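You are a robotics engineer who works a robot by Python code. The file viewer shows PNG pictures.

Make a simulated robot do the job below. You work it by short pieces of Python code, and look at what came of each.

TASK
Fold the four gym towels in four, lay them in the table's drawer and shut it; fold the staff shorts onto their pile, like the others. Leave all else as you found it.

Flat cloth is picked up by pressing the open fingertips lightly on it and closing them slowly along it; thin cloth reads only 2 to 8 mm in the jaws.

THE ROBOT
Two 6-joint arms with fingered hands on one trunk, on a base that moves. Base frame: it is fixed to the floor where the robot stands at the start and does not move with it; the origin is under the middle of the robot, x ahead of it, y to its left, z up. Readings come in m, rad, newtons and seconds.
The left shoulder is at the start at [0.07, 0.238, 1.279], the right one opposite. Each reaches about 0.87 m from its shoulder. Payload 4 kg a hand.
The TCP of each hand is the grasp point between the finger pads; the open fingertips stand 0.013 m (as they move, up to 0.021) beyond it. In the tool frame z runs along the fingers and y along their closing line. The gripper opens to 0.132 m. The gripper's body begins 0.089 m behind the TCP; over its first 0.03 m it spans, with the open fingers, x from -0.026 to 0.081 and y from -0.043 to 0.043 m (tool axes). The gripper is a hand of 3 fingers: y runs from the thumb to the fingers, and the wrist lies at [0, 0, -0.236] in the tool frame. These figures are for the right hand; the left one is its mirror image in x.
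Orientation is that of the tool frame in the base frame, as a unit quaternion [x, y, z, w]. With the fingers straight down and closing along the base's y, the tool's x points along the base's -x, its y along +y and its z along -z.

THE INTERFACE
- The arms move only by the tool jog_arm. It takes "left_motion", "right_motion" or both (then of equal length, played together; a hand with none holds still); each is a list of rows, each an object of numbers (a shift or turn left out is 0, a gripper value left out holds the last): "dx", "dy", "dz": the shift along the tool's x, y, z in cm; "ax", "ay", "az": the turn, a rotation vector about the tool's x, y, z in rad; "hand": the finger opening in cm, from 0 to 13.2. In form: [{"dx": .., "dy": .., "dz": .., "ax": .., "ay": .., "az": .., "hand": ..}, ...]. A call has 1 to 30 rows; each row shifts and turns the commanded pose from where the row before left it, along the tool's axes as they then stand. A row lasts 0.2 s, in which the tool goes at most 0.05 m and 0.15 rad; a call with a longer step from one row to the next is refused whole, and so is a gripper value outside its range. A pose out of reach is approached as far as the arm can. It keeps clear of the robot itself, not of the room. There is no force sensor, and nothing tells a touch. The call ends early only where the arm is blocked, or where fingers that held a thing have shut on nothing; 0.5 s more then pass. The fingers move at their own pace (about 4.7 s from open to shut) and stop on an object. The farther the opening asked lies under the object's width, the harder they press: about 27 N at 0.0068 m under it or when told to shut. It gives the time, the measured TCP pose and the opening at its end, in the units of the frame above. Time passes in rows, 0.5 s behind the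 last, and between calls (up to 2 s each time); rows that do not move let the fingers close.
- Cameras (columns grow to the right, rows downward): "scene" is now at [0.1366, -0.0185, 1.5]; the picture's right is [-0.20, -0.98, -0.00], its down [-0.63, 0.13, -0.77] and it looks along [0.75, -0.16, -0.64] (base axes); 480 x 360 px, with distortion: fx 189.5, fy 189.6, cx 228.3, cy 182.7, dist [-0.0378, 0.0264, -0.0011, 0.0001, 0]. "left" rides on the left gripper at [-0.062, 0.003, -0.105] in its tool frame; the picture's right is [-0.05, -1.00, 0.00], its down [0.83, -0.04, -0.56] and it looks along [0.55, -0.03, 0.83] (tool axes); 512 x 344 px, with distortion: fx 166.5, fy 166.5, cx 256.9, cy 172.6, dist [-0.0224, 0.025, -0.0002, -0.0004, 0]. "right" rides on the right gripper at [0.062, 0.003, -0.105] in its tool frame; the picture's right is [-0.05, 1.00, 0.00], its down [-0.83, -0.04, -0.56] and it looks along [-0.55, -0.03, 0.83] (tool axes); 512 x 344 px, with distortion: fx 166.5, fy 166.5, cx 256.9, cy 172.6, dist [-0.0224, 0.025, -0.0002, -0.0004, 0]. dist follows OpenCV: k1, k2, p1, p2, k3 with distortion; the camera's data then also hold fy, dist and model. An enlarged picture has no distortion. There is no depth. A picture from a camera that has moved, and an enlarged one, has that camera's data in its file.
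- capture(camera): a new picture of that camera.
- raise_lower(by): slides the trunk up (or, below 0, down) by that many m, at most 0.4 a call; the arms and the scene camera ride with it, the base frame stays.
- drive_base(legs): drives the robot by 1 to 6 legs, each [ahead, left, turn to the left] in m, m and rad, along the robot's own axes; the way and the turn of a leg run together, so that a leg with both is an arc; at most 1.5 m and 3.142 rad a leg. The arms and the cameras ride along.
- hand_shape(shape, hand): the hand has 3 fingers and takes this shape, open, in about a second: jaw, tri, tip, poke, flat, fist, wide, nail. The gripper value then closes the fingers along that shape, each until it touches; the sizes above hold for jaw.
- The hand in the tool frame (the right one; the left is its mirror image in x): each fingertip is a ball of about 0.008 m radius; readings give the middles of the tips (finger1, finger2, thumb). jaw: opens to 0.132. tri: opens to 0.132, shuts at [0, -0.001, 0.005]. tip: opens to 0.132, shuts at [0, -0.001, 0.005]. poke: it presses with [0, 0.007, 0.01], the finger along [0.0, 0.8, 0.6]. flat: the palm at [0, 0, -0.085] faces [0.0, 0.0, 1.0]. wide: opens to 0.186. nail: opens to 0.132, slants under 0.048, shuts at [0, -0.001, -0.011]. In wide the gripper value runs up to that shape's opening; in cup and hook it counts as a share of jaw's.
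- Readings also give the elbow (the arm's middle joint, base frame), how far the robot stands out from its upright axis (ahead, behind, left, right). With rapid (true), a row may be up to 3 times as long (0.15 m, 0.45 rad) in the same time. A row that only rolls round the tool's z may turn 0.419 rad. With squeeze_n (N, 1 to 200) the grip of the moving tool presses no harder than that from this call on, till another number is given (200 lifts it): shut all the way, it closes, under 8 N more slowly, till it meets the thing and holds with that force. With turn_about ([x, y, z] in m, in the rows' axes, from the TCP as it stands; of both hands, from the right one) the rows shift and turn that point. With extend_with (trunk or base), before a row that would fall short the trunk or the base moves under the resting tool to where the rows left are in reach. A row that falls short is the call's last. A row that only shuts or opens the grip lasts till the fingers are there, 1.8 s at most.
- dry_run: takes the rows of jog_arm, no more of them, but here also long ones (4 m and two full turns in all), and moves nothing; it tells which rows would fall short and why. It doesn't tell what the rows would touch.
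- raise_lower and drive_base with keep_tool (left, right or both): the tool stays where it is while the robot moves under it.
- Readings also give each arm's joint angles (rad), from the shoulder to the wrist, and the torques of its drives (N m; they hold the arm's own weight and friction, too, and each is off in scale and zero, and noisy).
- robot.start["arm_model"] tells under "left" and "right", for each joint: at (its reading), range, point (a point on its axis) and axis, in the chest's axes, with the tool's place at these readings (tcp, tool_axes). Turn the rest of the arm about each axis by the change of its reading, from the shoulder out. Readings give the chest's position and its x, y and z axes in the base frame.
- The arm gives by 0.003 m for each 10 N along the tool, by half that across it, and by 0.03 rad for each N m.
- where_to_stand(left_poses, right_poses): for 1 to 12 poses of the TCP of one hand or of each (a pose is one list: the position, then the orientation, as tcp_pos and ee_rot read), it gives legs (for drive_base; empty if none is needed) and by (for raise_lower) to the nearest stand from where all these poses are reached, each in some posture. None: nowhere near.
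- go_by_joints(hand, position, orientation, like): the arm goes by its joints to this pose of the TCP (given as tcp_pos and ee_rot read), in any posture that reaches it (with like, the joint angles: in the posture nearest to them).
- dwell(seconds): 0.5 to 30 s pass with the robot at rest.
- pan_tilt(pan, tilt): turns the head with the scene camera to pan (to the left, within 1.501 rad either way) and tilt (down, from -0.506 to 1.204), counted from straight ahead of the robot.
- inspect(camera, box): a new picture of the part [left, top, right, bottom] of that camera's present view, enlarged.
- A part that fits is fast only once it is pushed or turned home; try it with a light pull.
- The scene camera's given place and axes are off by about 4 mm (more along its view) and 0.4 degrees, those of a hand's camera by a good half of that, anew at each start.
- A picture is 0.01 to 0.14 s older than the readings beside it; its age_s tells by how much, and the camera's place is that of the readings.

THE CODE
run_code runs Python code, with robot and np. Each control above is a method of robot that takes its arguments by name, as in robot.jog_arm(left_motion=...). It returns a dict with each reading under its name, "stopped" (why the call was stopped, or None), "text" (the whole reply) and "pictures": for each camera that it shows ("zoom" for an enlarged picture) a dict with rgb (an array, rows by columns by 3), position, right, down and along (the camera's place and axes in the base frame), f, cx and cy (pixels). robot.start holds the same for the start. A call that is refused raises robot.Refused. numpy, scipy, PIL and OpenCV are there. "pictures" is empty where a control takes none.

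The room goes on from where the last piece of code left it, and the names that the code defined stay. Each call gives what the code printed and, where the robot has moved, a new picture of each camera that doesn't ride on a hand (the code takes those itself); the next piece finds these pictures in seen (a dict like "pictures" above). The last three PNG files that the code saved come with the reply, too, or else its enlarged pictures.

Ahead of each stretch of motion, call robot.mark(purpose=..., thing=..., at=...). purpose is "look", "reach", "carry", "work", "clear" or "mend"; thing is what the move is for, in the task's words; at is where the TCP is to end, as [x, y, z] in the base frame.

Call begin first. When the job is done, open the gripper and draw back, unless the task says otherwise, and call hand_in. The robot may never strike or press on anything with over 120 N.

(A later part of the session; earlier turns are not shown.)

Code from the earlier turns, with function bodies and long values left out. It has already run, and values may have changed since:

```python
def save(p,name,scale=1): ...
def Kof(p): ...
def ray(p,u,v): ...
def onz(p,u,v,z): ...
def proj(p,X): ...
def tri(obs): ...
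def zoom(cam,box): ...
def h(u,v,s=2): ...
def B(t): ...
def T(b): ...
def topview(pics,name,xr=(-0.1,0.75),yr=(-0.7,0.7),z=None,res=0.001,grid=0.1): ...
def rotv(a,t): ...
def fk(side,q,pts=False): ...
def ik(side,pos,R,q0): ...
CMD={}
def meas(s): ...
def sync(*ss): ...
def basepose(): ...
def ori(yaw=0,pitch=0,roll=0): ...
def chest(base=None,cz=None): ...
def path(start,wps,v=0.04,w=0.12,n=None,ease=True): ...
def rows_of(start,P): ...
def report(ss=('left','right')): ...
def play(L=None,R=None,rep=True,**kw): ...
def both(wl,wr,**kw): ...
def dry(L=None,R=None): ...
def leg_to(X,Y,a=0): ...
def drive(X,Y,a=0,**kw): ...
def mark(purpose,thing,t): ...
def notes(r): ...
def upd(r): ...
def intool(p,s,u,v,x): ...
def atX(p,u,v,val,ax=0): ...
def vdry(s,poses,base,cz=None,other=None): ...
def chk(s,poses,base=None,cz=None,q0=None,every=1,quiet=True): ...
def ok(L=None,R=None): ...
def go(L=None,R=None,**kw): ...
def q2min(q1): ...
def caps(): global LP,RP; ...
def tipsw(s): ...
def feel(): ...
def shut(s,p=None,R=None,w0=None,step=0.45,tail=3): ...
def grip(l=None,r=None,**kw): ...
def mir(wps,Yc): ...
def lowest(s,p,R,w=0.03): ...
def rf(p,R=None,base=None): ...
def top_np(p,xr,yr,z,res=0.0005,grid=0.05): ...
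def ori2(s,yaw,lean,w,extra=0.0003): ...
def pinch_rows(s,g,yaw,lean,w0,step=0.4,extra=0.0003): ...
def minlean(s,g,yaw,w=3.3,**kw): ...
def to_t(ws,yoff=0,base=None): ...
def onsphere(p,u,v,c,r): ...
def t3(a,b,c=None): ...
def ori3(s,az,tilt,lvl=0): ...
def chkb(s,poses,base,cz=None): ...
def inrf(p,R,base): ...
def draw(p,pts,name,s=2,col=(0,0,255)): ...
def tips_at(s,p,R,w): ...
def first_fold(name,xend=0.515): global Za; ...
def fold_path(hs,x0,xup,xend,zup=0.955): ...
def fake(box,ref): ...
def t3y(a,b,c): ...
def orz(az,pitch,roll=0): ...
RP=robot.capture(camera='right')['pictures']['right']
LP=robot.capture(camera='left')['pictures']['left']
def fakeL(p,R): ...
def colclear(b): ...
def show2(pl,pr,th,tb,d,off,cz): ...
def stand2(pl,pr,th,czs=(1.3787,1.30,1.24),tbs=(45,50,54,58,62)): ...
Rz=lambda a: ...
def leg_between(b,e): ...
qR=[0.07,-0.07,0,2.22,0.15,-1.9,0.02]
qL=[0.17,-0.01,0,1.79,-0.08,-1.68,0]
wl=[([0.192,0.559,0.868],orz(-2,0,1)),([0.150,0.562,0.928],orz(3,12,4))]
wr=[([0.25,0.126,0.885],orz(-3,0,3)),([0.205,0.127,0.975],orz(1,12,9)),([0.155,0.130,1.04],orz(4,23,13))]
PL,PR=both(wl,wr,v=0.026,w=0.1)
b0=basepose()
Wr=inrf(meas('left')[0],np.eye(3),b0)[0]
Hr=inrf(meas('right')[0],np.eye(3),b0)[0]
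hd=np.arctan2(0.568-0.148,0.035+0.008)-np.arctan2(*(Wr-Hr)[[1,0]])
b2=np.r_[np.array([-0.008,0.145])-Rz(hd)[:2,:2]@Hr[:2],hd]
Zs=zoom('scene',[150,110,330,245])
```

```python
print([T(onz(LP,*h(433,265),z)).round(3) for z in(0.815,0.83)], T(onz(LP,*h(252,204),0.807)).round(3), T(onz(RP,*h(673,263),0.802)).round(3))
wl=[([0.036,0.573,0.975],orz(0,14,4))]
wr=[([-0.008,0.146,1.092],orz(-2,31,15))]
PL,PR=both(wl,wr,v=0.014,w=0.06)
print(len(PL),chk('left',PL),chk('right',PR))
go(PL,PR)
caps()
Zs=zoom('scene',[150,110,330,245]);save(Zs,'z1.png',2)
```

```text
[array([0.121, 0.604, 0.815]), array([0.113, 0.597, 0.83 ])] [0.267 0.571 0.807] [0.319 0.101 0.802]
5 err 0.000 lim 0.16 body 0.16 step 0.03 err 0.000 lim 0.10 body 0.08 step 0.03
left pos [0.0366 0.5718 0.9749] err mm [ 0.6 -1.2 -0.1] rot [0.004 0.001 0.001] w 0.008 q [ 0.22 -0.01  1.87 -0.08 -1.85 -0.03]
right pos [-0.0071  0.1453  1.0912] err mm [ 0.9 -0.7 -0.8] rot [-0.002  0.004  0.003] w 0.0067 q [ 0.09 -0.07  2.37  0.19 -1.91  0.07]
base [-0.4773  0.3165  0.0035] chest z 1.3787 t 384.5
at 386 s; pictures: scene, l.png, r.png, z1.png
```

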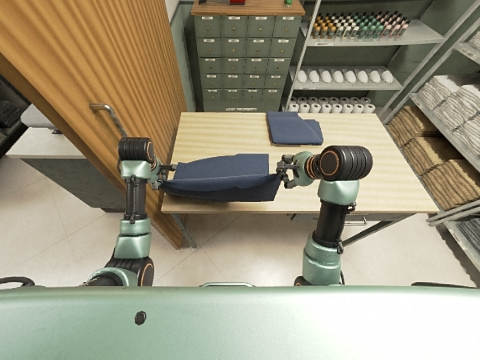

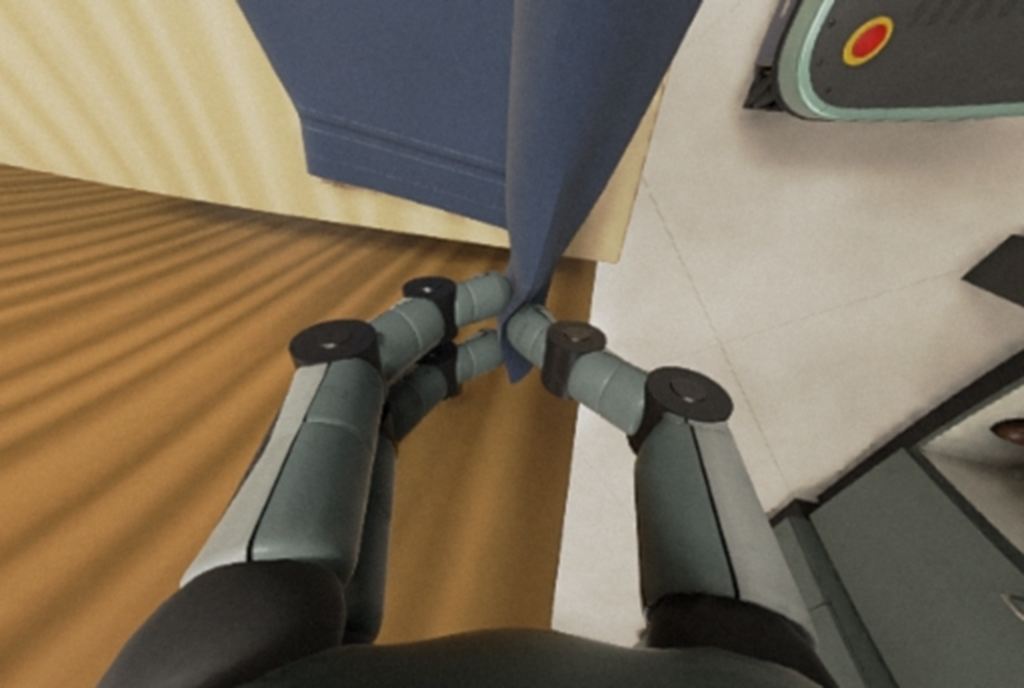

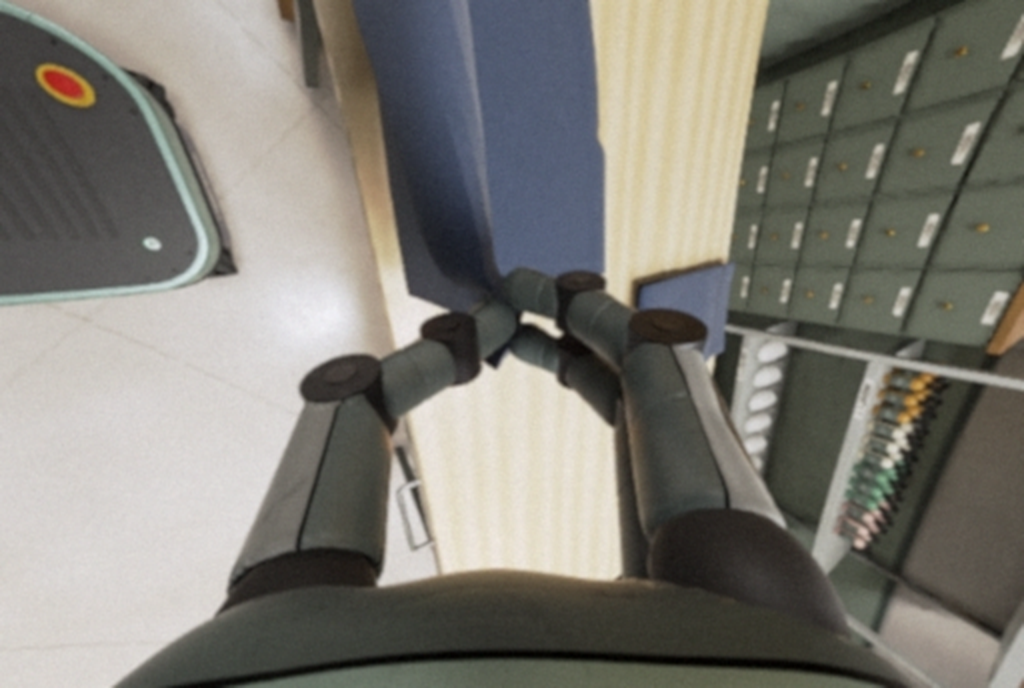

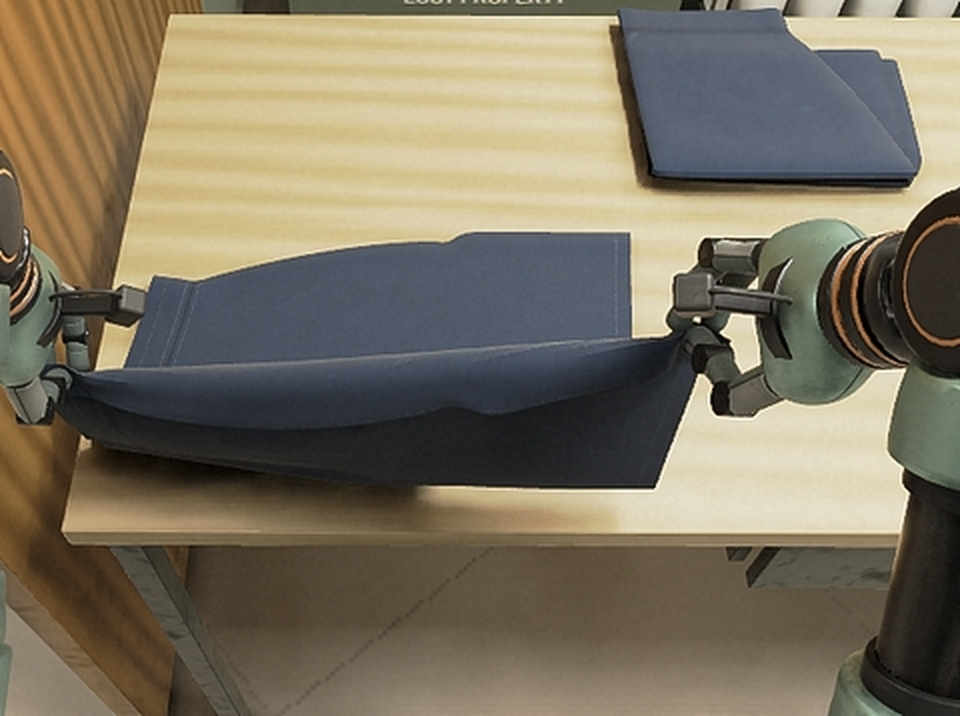

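```python
def Wat(dx,dz): X_=0.064+dx;return np.array([X_,0.558+0.12*(0.212-X_),0.81+dz])
def Hat(dx,dz): X_=0.006+dx;return np.array([X_,0.120+0.12*(0.271-X_),0.81+dz])
wl=[(Wat(0.02,0.142),orz(-2,12,4)),(Wat(0.076,0.086),orz(-5,10,3))]
wr=[(Hat(0.05,0.243),orz(-4,23,12)),(Hat(0.138,0.156),orz(-5,13,9))]
PL,PR=both(wl,wr,v=0.022,w=0.08)
print(len(PL),chk('left',PL),chk('right',PR))
b2=(-0.30,0.315,0.0)
print(chkb('left',[PL[-1]],b2),chkb('right',[PR[-1]],b2))
mark('work','staff shorts',Hat(0.265,0.02))
go(PL,PR)
caps()
Zs=zoom('scene',[150,110,330,245]);save(Zs,'z1.png',2)
```

```text
11 err 0.000 lim 0.17 body 0.16 step 0.09 err 0.000 lim 0.10 body 0.06 step 0.12
err 0.000 lim 0.30 body 0.18 step 0.00 err 0.000 lim 0.15 body 0.03 step 0.00
left pos [0.1406 0.5659 0.8957] err mm [ 0.6 -0.7 -0.3] rot [ 0.003 -0.001  0.001] w 0.0077 q [ 0.54 -0.    1.16 -0.04 -1.52 -0.09]
right pos [0.1444 0.1352 0.9657] err mm [ 0.4 -0.  -0.3] rot [0.004 0.001 0.001] w 0.0067 q [ 0.53 -0.05  1.38  0.09 -1.67  0.11]
base [-0.4773  0.3165  0.0035] chest z 1.3787 t 388.7
at 389 s; pictures: scene, l.png, r.png, z1.png
```

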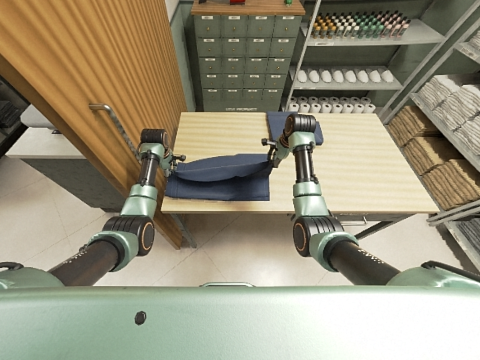

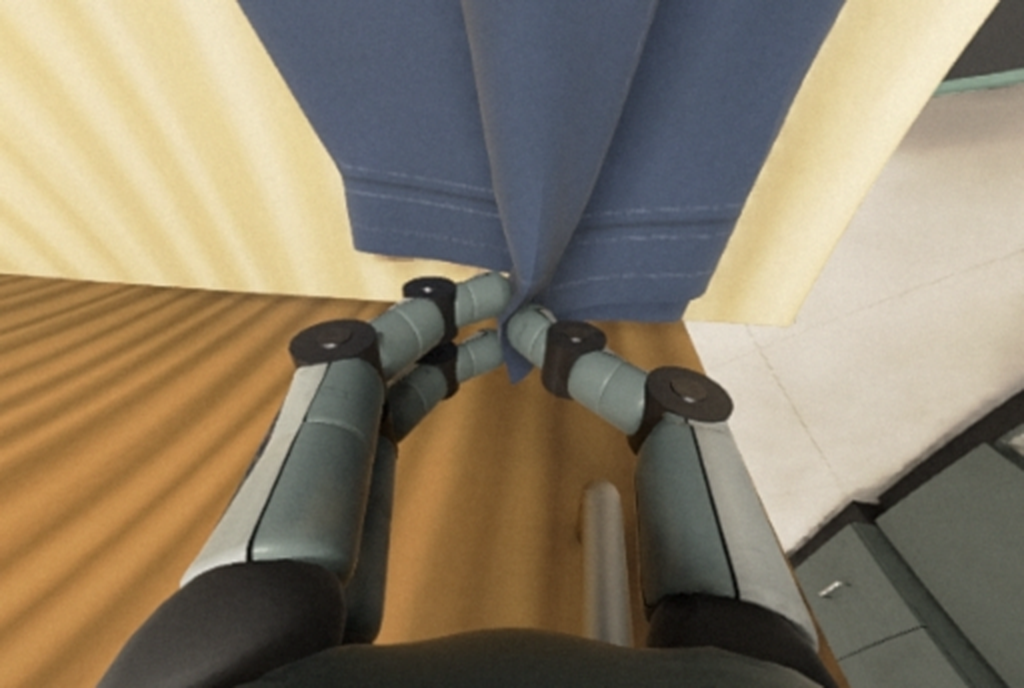

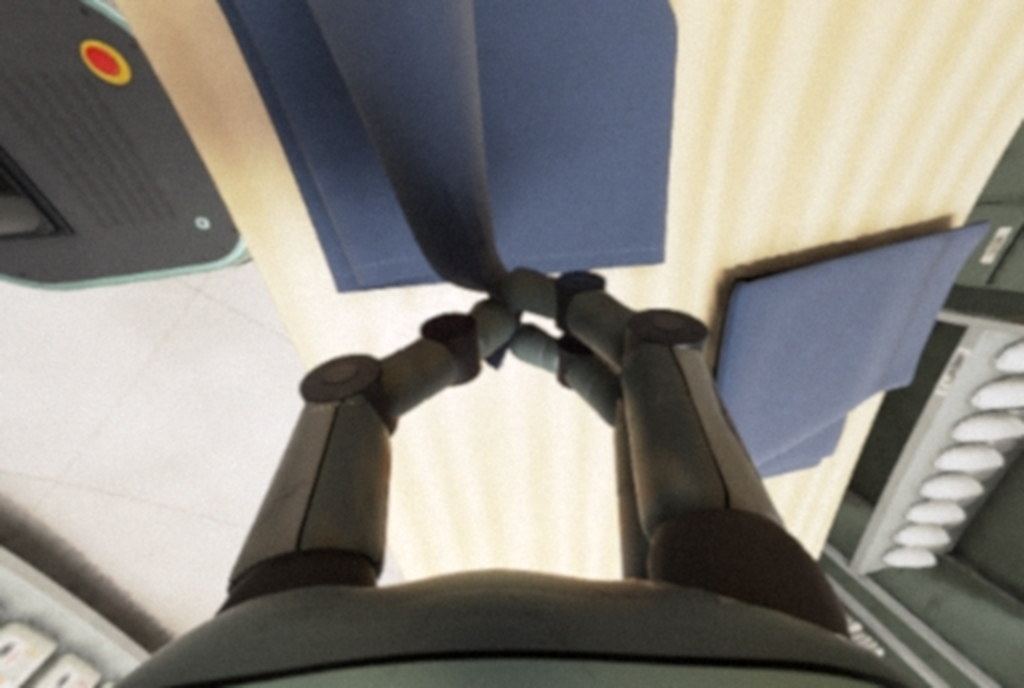

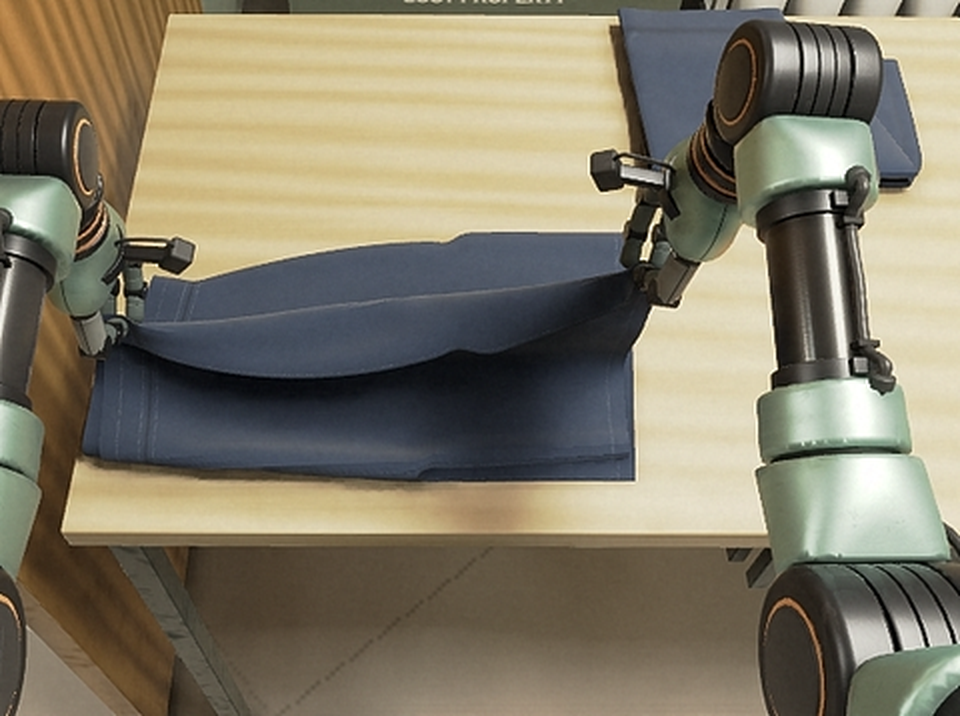

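```python
keep={s:[x.copy() if hasattr(x,'copy') else x for x in CMD[s]] for s in CMD}
r=drive(-0.303,0.313,0.0,keep_tool='both');print(r.get('stopped'));report()
Wf=Wat(0.148,0.024);Hf=Hat(0.268,0.024)
wl=[(Wat(0.118,0.048),orz(-6,0,1)),(Wf,orz(-7,-10,0))]
wr=[(Hat(0.21,0.085),orz(-6,2,4)),(Hf,orz(-7,-10,0))]
PL,PR=both(wl,wr,v=0.018,w=0.07)
print(len(PL),chk('left',PL),chk('right',PR))
go(PL,PR)
caps()
Zs=zoom('scene',[140,135,320,270]);save(Zs,'z1.png',2)
```

```text
base [-0.3061  0.3176 -0.0005]
None
left pos [0.1383 0.5666 0.8961] err mm [0. 0. 0.] rot [0. 0. 0.] w 0.0077 q [-0.02  0.02  1.91 -0.02 -1.71 -0.09]
right pos [0.1427 0.1356 0.9657] err mm [0. 0. 0.] rot [0. 0. 0.] w 0.0067 q [ 0.02 -0.13  2.08  0.01 -1.86  0.06]
base [-0.3061  0.3176 -0.0005] chest z 1.3787 t 393.4
13 err 0.000 lim 0.28 body 0.17 step 0.10 err 0.000 lim 0.15 body 0.03 step 0.26
left pos [0.2125 0.558  0.8341] err mm [ 0.5 -0.   0.1] rot [ 0.001 -0.004  0.001] w 0.0075 q [ 0.48  0.    1.06 -0.02 -1.71 -0.12]
right pos [0.2762 0.1198 0.8332] err mm [ 2.2  0.2 -0.8] rot [ 0.002  0.    -0.   ] w 0.0063 q [ 0.86 -0.06  0.4  -0.01 -1.43  0.17]
base [-0.3061  0.3176 -0.0005] chest z 1.3787 t 396.7
at 397 s; pictures: scene, l.png, r.png, z1.png
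```

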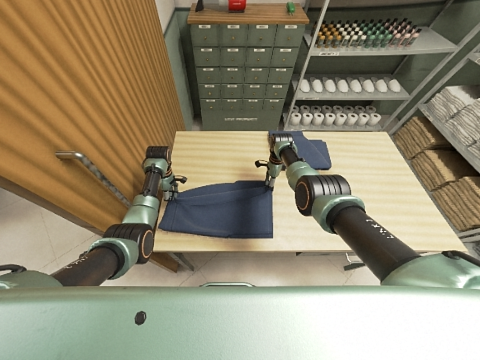

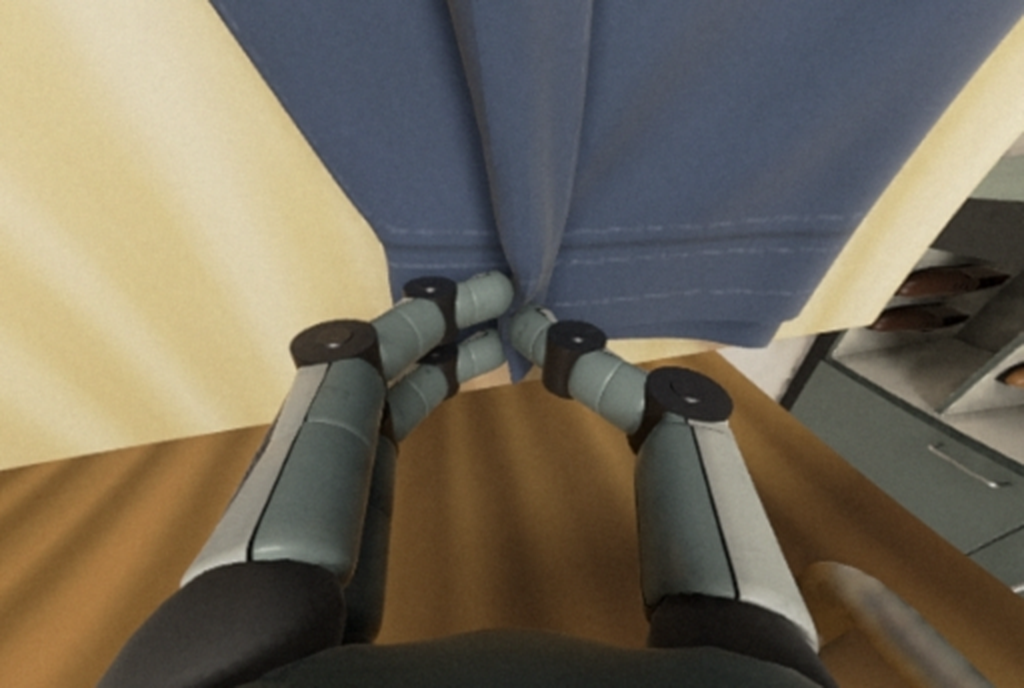

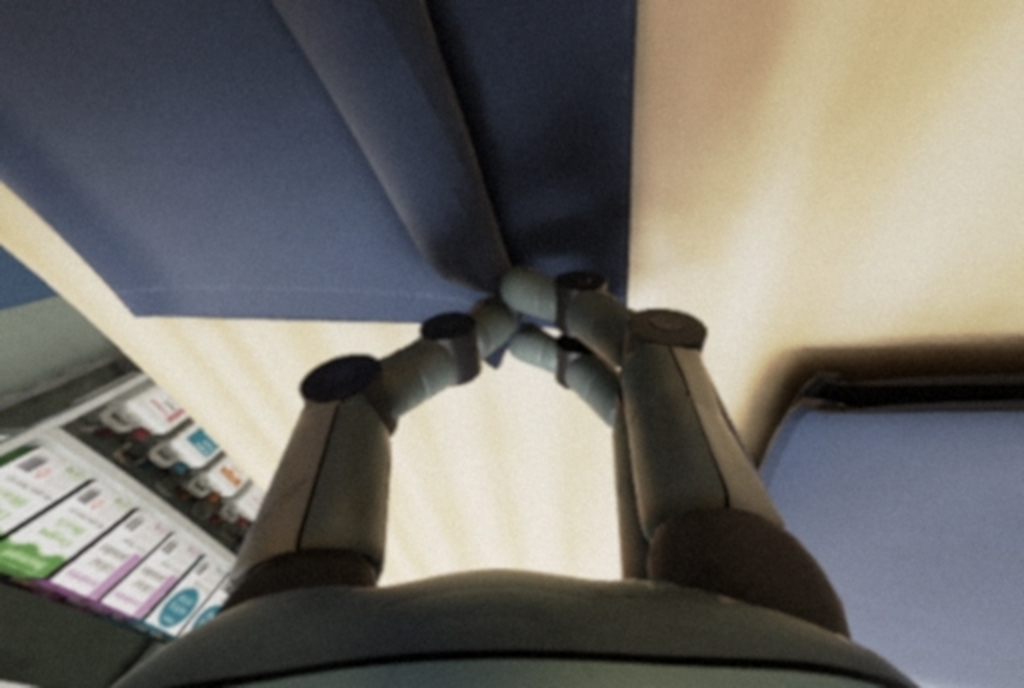

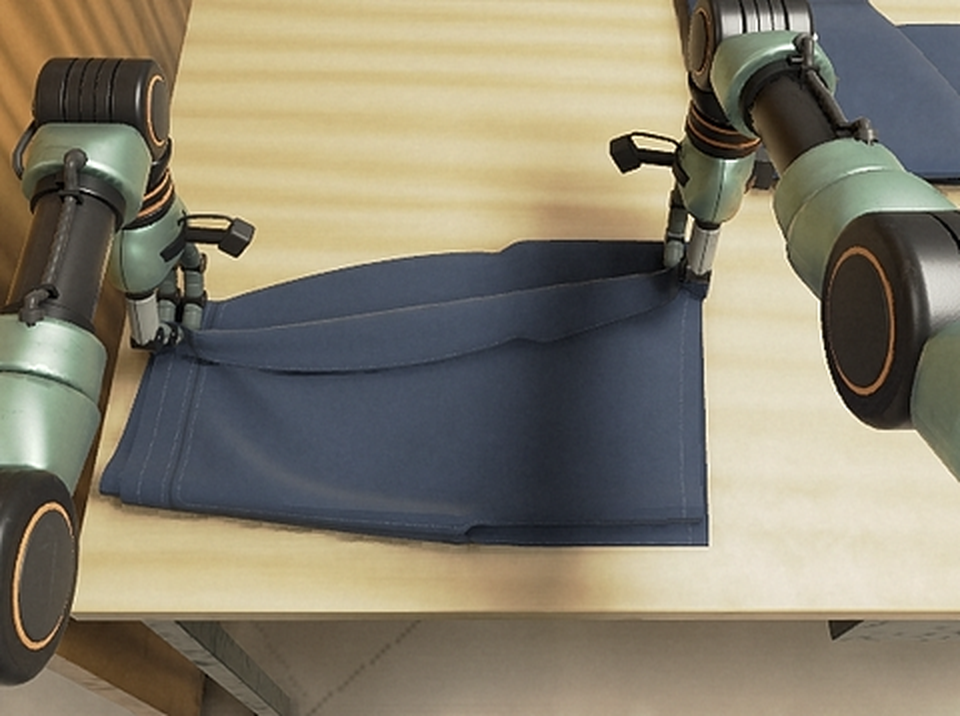

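```python
mark('clear','staff shorts',Hat(0.30,0.04))
wl=[(Wat(0.162,0.026),orz(-7,-6,0),3.2)]
wr=[(Hat(0.282,0.026),orz(-7,-4,0),3.2)]
for s in CMD: CMD[s][2]=0.6
PL,PR=both(wl,wr,n=7,ease=False)
for P in(PL,PR):
    for p in P: p[2]=3.2
PL+=path(PL[-1],[(Wat(0.195,0.038),orz(-7,2,0),3.2)],n=4);PR+=path(PR[-1],[(Hat(0.312,0.038),orz(-7,5,0),3.2)],n=4)
print(len(PL),chk('left',PL),chk('right',PR))
go(PL,PR)
caps()
Zs=zoom('scene',[140,135,320,270]);save(Zs,'z1.png',2)
```

```text
11 err 0.000 lim 0.31 body 0.20 step 0.03 err 0.000 lim 0.33 body 0.19 step 0.04
left pos [0.2594 0.552  0.8476] err mm [ 0.4 -0.4 -0.4] rot [-0.003  0.002  0.001] w 0.0315 q [ 0.47  0.    1.13  0.01 -1.57 -0.12]
right pos [0.3189 0.1143 0.848 ] err mm [ 0.9 -0.1 -0. ] rot [ 0.004 -0.    -0.   ] w 0.032 q [ 0.67 -0.07  0.8  -0.07 -1.38  0.18]
base [-0.3061  0.3176 -0.0005] chest z 1.3787 t 399.4
at 399 s; pictures: scene, l.png, r.png, z1.png
```

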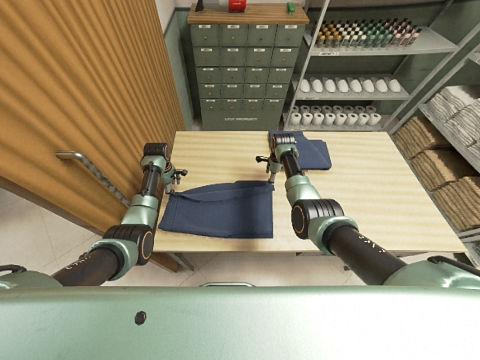

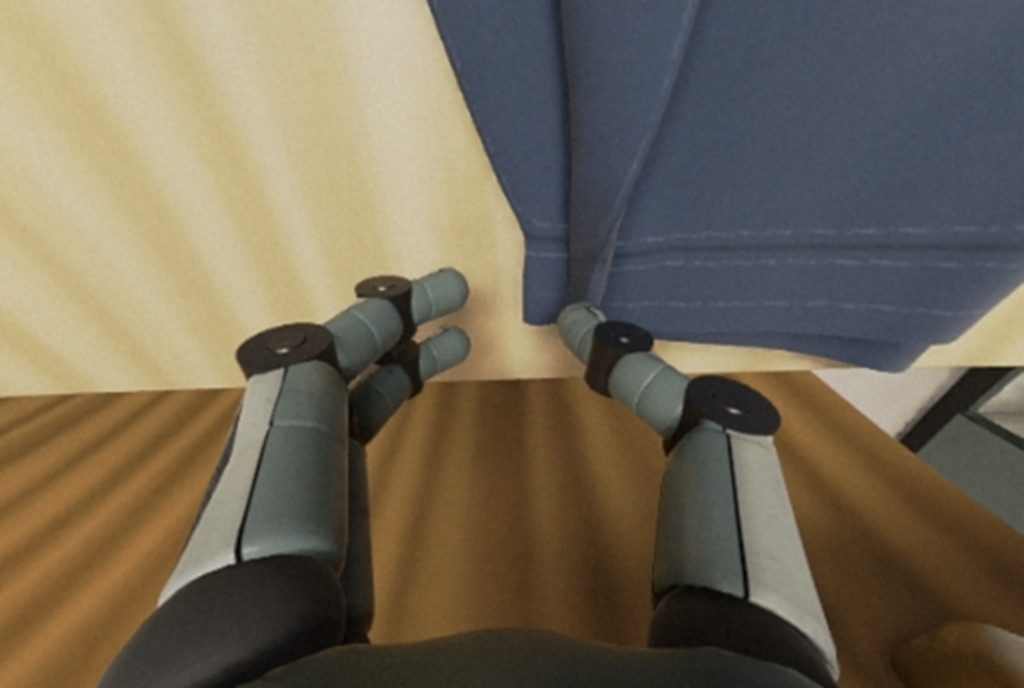

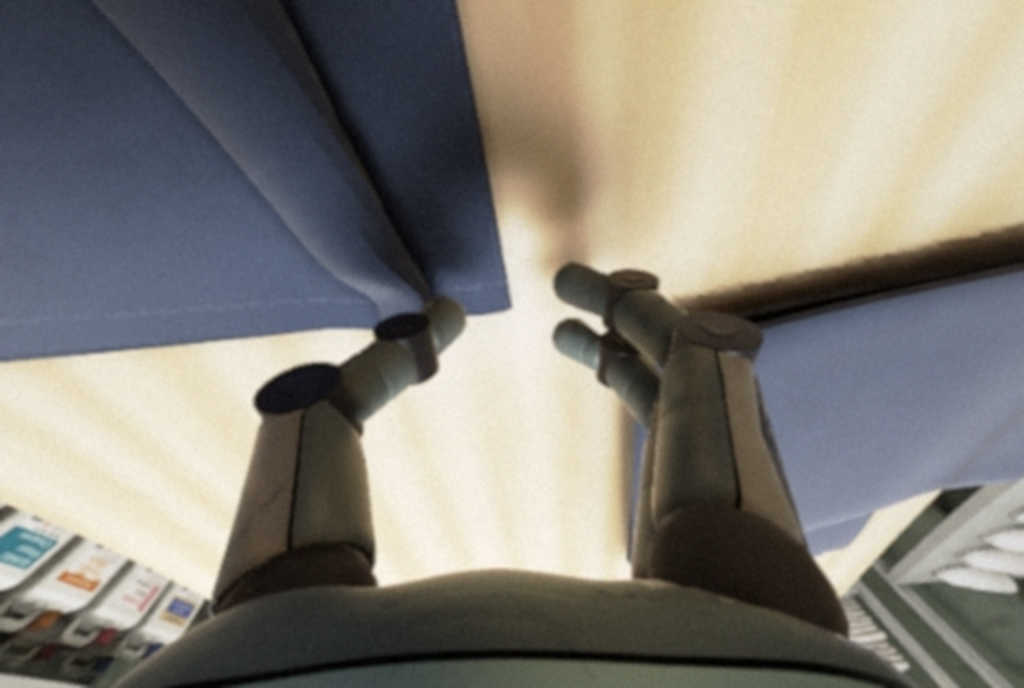

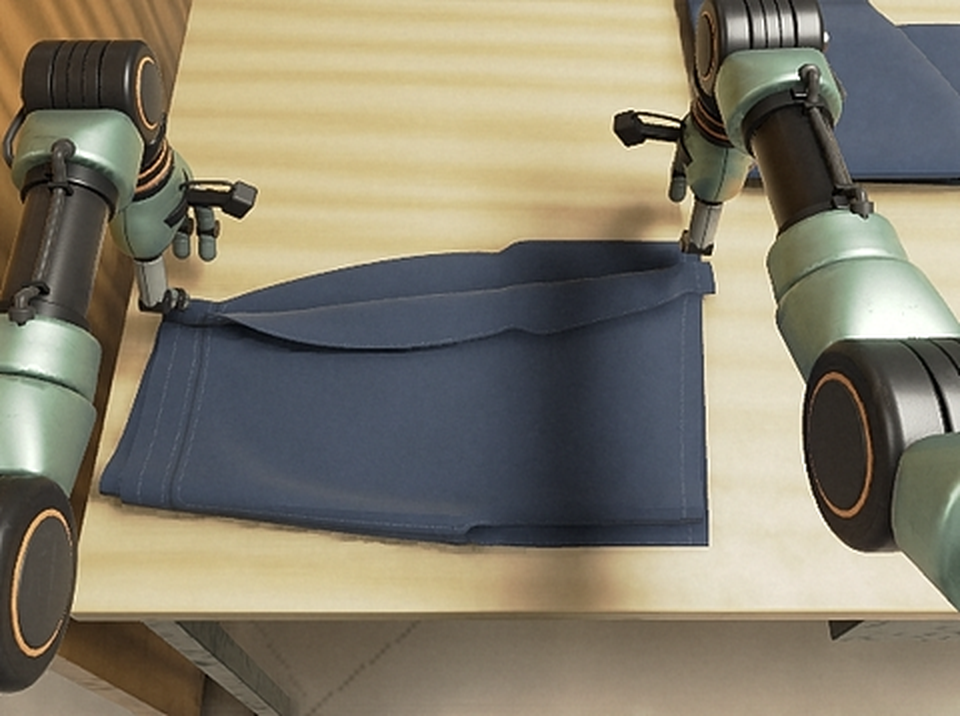

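```python
Za=zoom('scene',[155,170,225,222]);save(Za,'z1.png',2)
Zb=zoom('scene',[220,160,290,212]);save(Zb,'z2.png',2)
Zc=zoom('left',[230,0,400,190]);save(Zc,'z3.png',2)
caps();save(Za,'z1.png',2);save(Zb,'z2.png',2);save(Zc,'z3.png',2)
print(tipsw('left'),tipsw('right'))
```

```text
[[0.2822 0.5367 0.8437]
 [0.2853 0.5614 0.8425]
 [0.2343 0.5549 0.8427]] [[0.3453 0.1227 0.8453]
 [0.3415 0.0994 0.8438]
 [0.2936 0.1171 0.8424]]
at 399 s; pictures: z1.png, z2.png, z3.png
```

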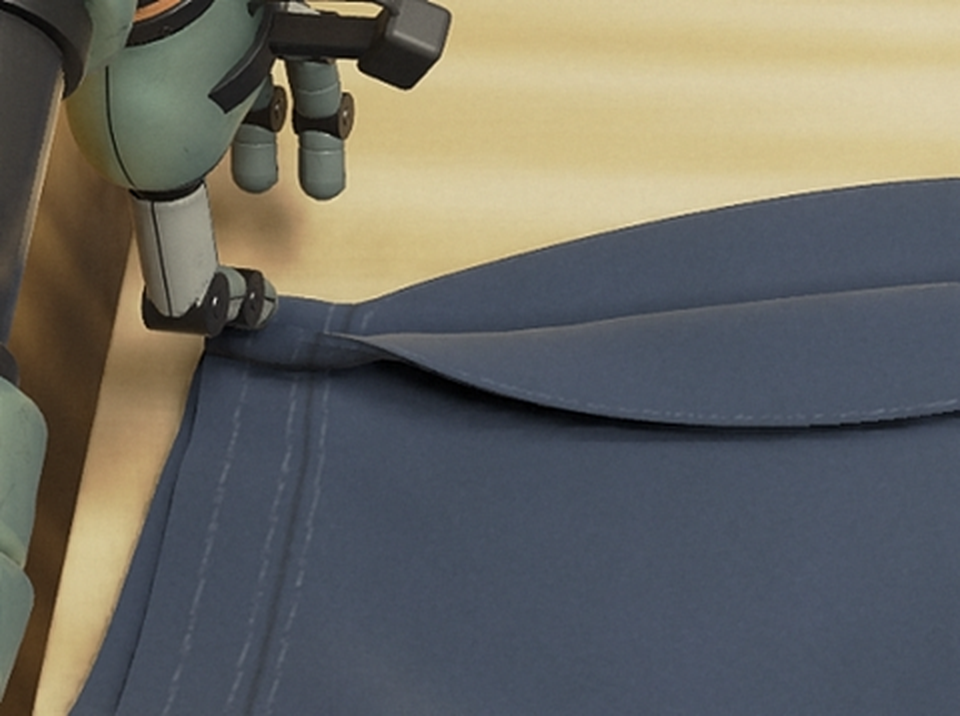

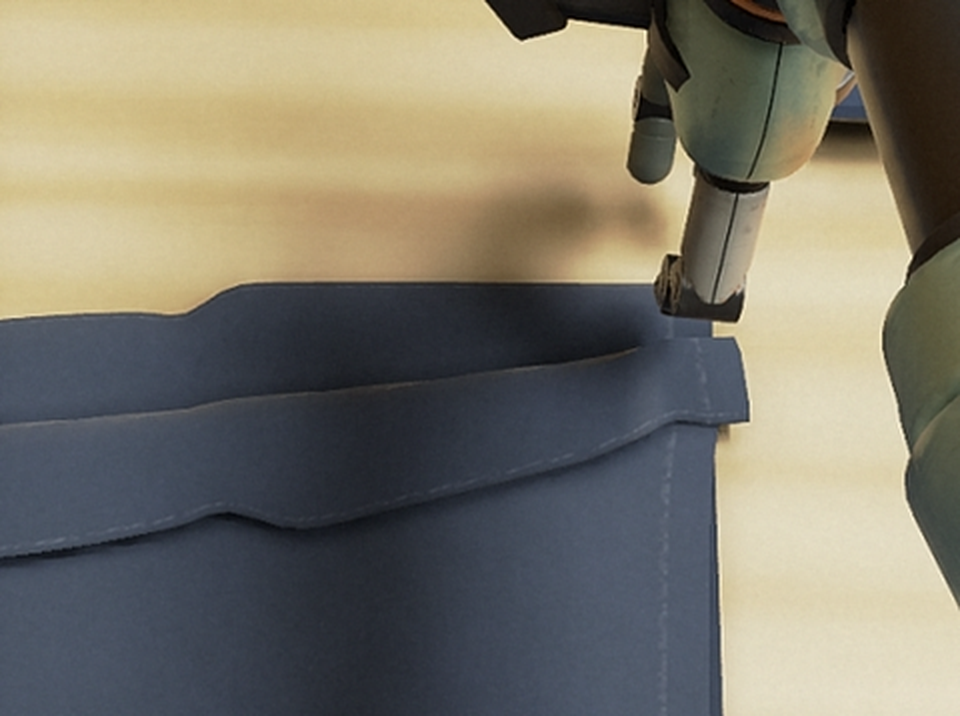

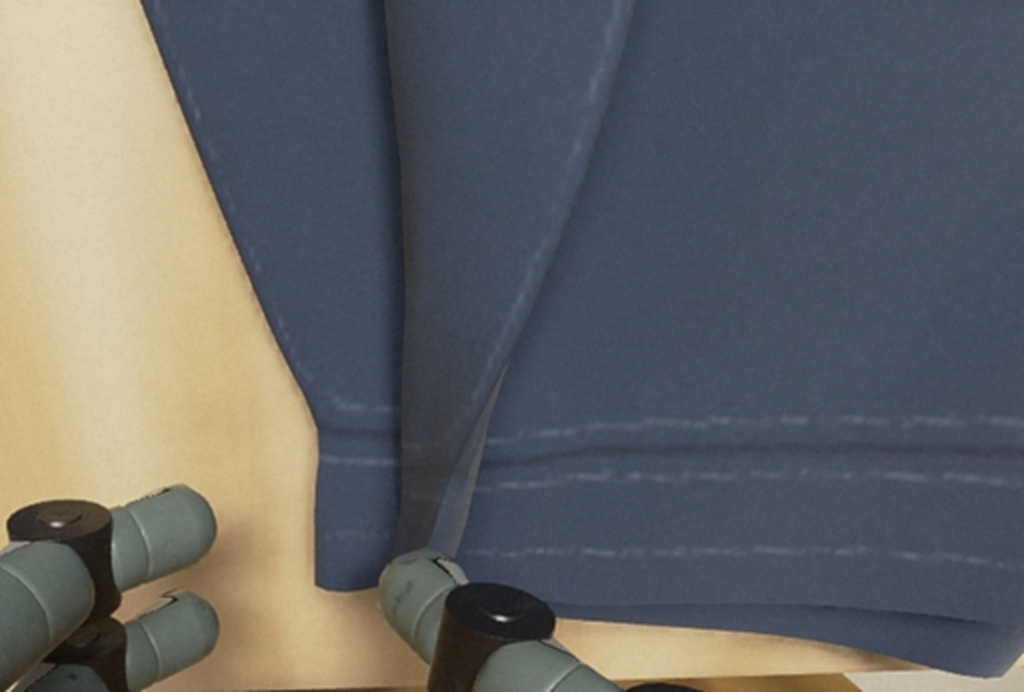

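```python
eA=[(400,355),(500,397),(600,417),(700,426),(800,426),(950,410)];eL=[(520,320),(570,190),(610,50)]
for z in(0.812,0.818,0.824,0.83,0.836):
    a=np.array([T(onz(Za,*h(*uv),z))+[-0.002,-0.007,0] for uv in eA]);l=np.array([T(onz(Zc,*h(*uv),z+0.004)) for uv in eL])
    print(z,[(round(p[1],3),round(p[0],3),round(float(np.interp(p[1],a[::-1,1],a[::-1,0])),3)) for p in l])
eB=[(0,555),(228,514),(310,527),(450,497),(600,455),(675,419),(749,421)];eR=[(100,0),(200,112),(300,235)]
for z in(0.812,0.818,0.824,0.83):
    a=np.array([T(onz(Zb,*h(*uv),z))+[-0.002,-0.004,0] for uv in eB]);l=np.array([T(onz(RP,*h(*uv),z-0.001)) for uv in eR])
    print(z,[(round(p[1],3),round(p[0],3),round(float(np.interp(p[1],a[::-1,1],a[::-1,0])),3)) for p in l])
topview(Zs,'t.png',(-0.05,0.42),(0.02,0.66),z=0.82,res=0.0005,grid=0.05)
```

```text
0.812 [(np.float64(0.509), np.float64(0.213), 0.23), (np.float64(0.489), np.float64(0.207), 0.221), (np.float64(0.47), np.float64(0.204), 0.214)]
0.818 [(np.float64(0.509), np.float64(0.215), 0.227), (np.float64(0.489), np.float64(0.209), 0.218), (np.float64(0.471), np.float64(0.206), 0.211)]
0.824 [(np.float64(0.508), np.float64(0.216), 0.224), (np.float64(0.489), np.float64(0.211), 0.216), (np.float64(0.472), np.float64(0.208), 0.209)]
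0.83 [(np.float64(0.507), np.float64(0.218), 0.221), (np.float64(0.489), np.float64(0.213), 0.213), (np.float64(0.473), np.float64(0.21), 0.206)]
0.836 [(np.float64(0.506), np.float64(0.22), 0.218), (np.float64(0.489), np.float64(0.215), 0.211), (np.float64(0.474), np.float64(0.212), 0.204)]
0.812 [(np.float64(0.217), np.float64(0.227), 0.225), (np.float64(0.194), np.float64(0.233), 0.231), (np.float64(0.153), np.float64(0.242), 0.244)]
0.818 [(np.float64(0.216), np.float64(0.23), 0.223), (np.float64(0.194), np.float64(0.236), 0.228), (np.float64(0.154), np.float64(0.246), 0.241)]
0.824 [(np.float64(0.214), np.float64(0.234), 0.22), (np.float64(0.193), np.float64(0.24), 0.226), (np.float64(0.155), np.float64(0.249), 0.237)]
0.83 [(np.float64(0.212), np.float64(0.238), 0.217), (np.float64(0.192), np.float64(0.244), 0.223), (np.float64(0.156), np.float64(0.252), 0.234)]
at 399 s; pictures: t.png
```

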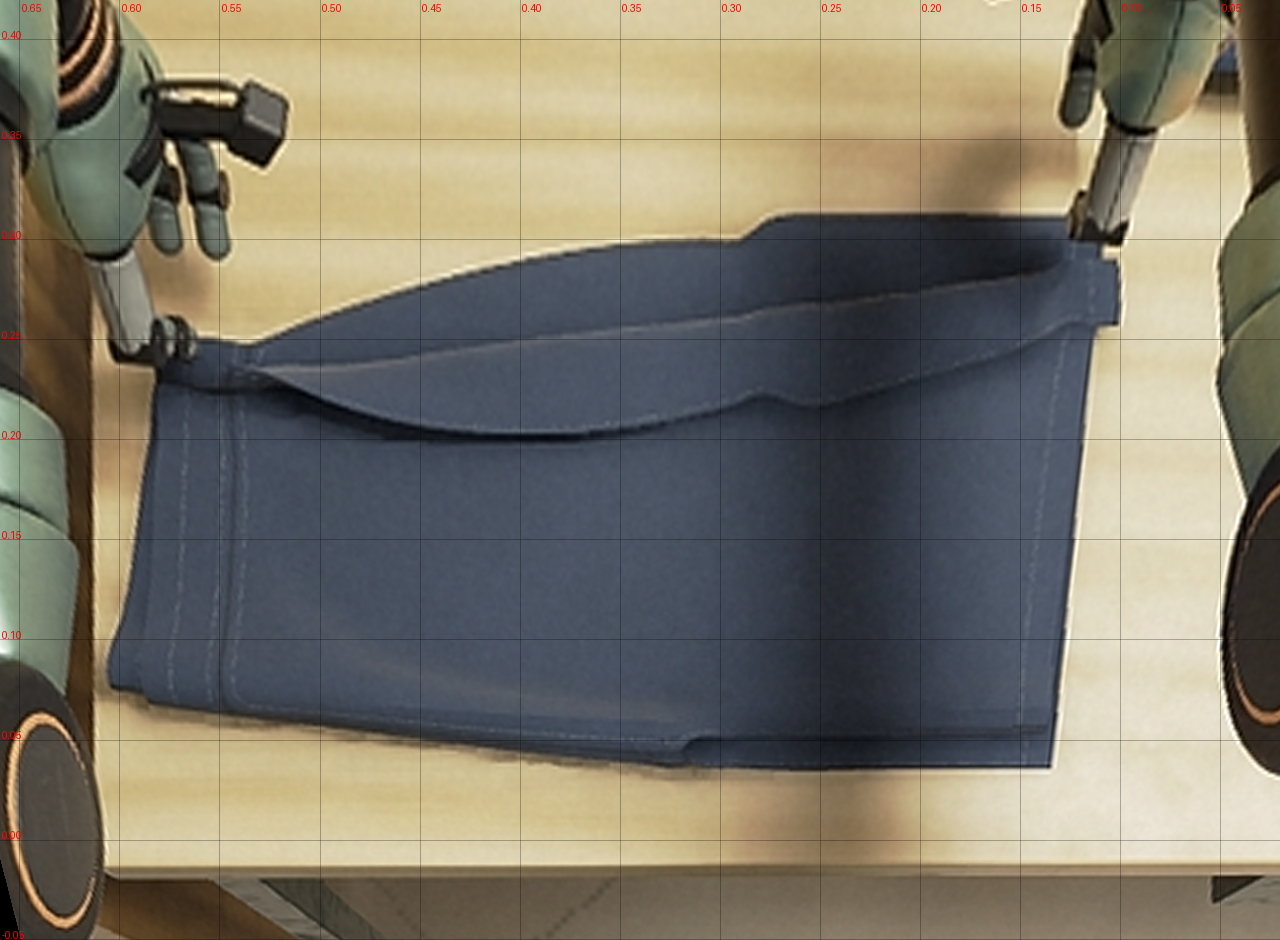

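```python
def thumb_pose(s,th,R,w): return (np.array(th,float)-R@np.array([0,-w/200-0.009,0.004]),R,w)
Ra=orz(-8,9,-10);Rb=orz(-12,10,-16)
wl=[thumb_pose('left',[0.205,0.51,0.852],orz(-7,6,-5),4.6),thumb_pose('left',[0.180,0.468,0.835],Ra,6.0),thumb_pose('left',[0.183,0.46,0.8205],Ra,6.0)]
P1=path(CMD['left'],wl,v=0.016,w=0.08)
P2=path(P1[-1],[thumb_pose('left',[0.245,0.445,0.820],Ra,6.0),thumb_pose('left',[0.305,0.42,0.8215],Rb,6.0),thumb_pose('left',[0.325,0.415,0.836],Rb,6.0)],v=0.013,w=0.08)
print(len(P1),len(P2),chk('left',P1+P2),[lowest('left',p,R,w/100) for p,R,w in(P1[-1],P2[6],P2[9])])
mark('work','staff shorts',P2[-1][0])
go(P1+P2)
caps()
Zs=zoom('scene',[140,135,320,270]);save(Zs,'z1.png',2)
```

```text
9 15 err 0.014 lim 0.15 body 0.04 step 0.23 [(np.float64(0.8125), 2), (np.float64(0.812), 2), (np.float64(0.8125), 2)]
DRY: left hand would fall short: row 21, 22, 24 (row 21: the arm is stretched; short by 0.009 m and 0.017 rad; the last pose is in reach with the trunk moved by -0.05 m; with extend_with the robot looks for a place from which the rows are in reach)
Traceback (most recent call last):
  File "code145", line 8, in <module>
    go(P1+P2)
    ~~^^^^^^^
  File "code20", line 13, in go
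    if not ok(L,R): raise RuntimeError('dry run failed')
                    ^^^^^^^^^^^^^^^^^^^^^^^^^^^^^^^^^^^^
RuntimeError: dry run failed
at 399 s; pictures: scene
```

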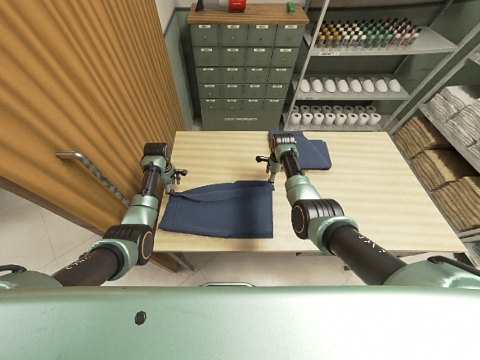

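```python
Ra=orz(-8,9,-15);Rb=orz(-12,10,-16)
wl=[thumb_pose('left',[0.205,0.51,0.852],orz(-7,6,-7),4.6),thumb_pose('left',[0.180,0.472,0.835],Ra,6.0),thumb_pose('left',[0.183,0.465,0.8205],Ra,6.0)]
w2=[thumb_pose('left',[0.245,0.447,0.820],Ra,6.0),thumb_pose('left',[0.305,0.42,0.8215],Rb,6.0),thumb_pose('left',[0.325,0.415,0.836],Rb,6.0)]
P1=path(CMD['left'],wl,v=0.016,w=0.08);P2=path(P1[-1],w2,v=0.013,w=0.08)
t=chk('left',P1+P2,cz=1.28);print(t,chk('right',[CMD['right']],cz=1.28))
assert float(t.split()[1])<0.002 and float(t.split()[5])>0
r=upd(robot.raise_lower(by=-0.10,keep_tool='both'));sync();print(r.get('stopped'));report()
P1=path(CMD['left'],wl,v=0.016,w=0.08);P2=path(P1[-1],w2,v=0.013,w=0.08)
go(P1+P2)
caps()
Zs=zoom('scene',[130,110,330,260]);save(Zs,'z1.png',2)
```

```text
err 0.000 lim 0.12 body 0.08 step 0.09 err 0.000 lim 0.31 body 0.17 step 0.00
None
left pos [0.2589 0.5523 0.848 ] err mm [0. 0. 0.] rot [0. 0. 0.] w 0.0315 q [ 0.5   0.    1.4   0.01 -1.86 -0.12]
right pos [0.3185 0.1147 0.8488] err mm [0. 0. 0.] rot [0. 0. 0.] w 0.032 q [ 0.66 -0.08  1.13 -0.08 -1.7   0.16]
base [-0.3061  0.3176 -0.0005] chest z 1.2815 t 401.5
left pos [0.3633 0.4076 0.8455] err mm [ 1.2 -0.7 -1.1] rot [ 0.005 -0.002 -0.003] w 0.06 q [ 0.85 -0.13  0.74  0.21 -1.46 -0.16]
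base [-0.3061  0.3176 -0.0005] chest z 1.2815 t 406.7
at 407 s; pictures: scene, l.png, r.png, z1.png
```

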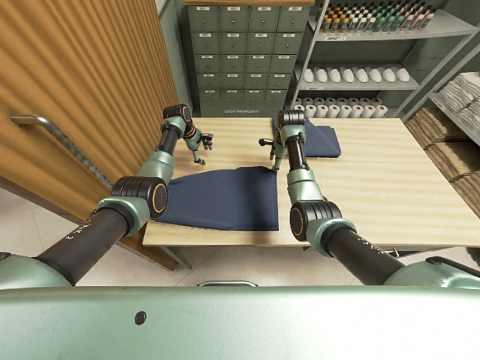

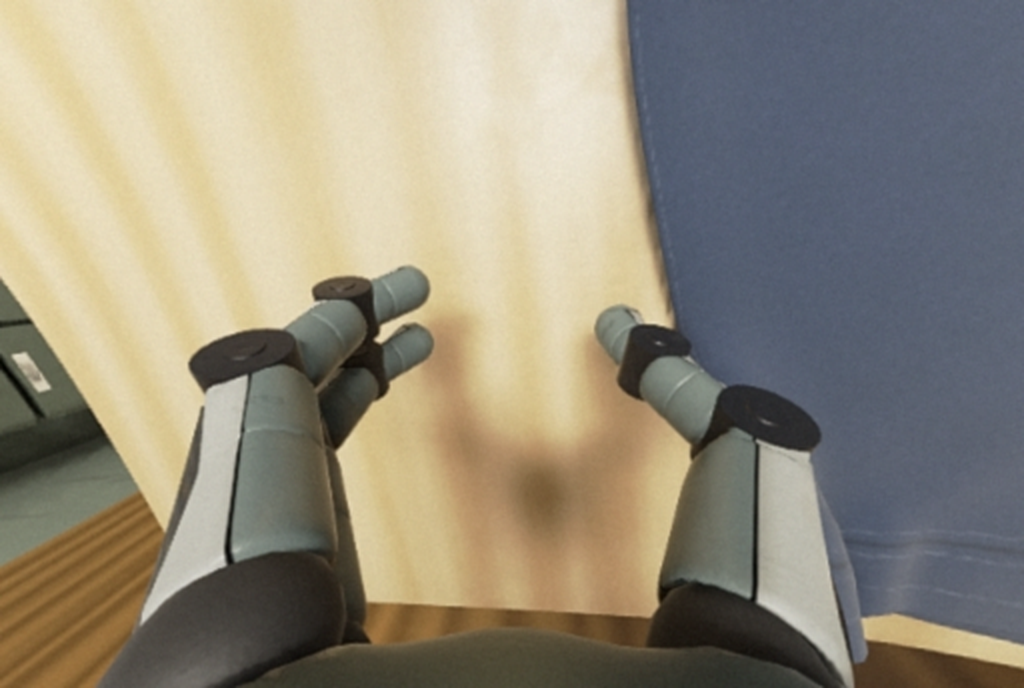

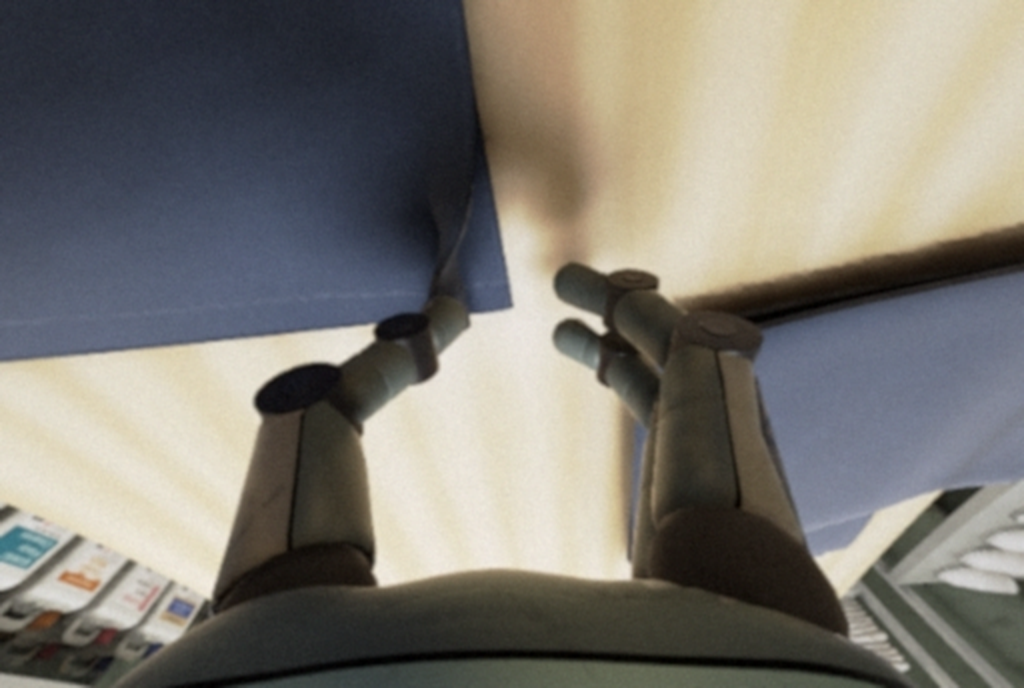

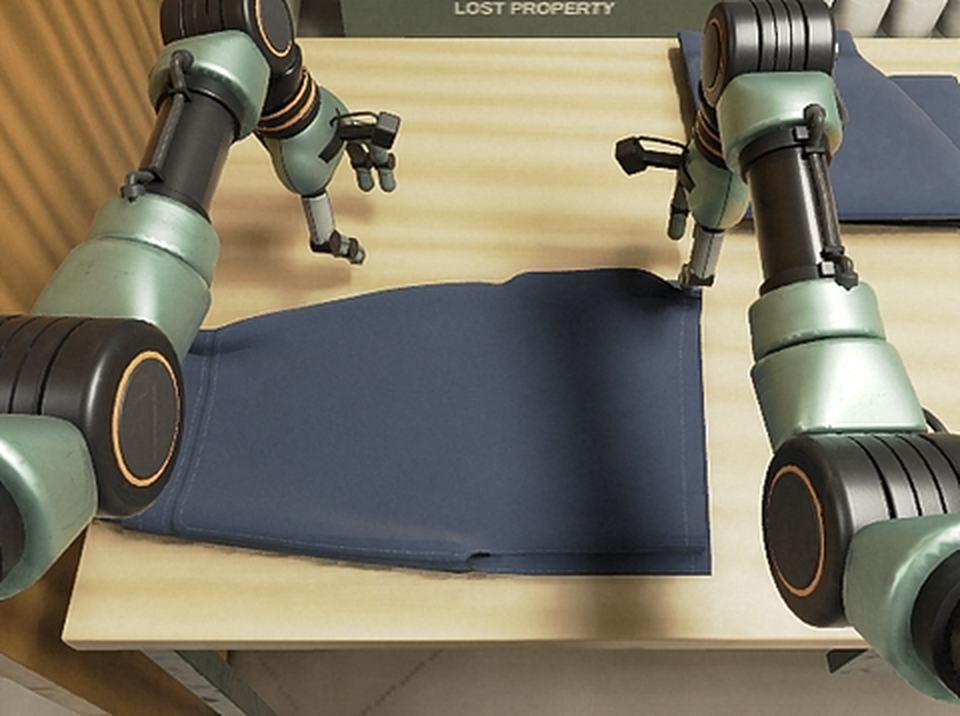

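```python
Za=zoom('scene',[150,160,200,200]);save(Za,'z1.png',2)
Zb=zoom('scene',[245,150,295,190]);save(Zb,'z2.png',2)
Zc=zoom('right',[180,60,290,190]);save(Zc,'z3.png',2)
print(tipsw('right'))
```

```text
[[0.3449 0.1228 0.8453]
 [0.3412 0.0995 0.8438]
 [0.2933 0.1172 0.8424]]
at 407 s; pictures: z1.png, z2.png, z3.png
```

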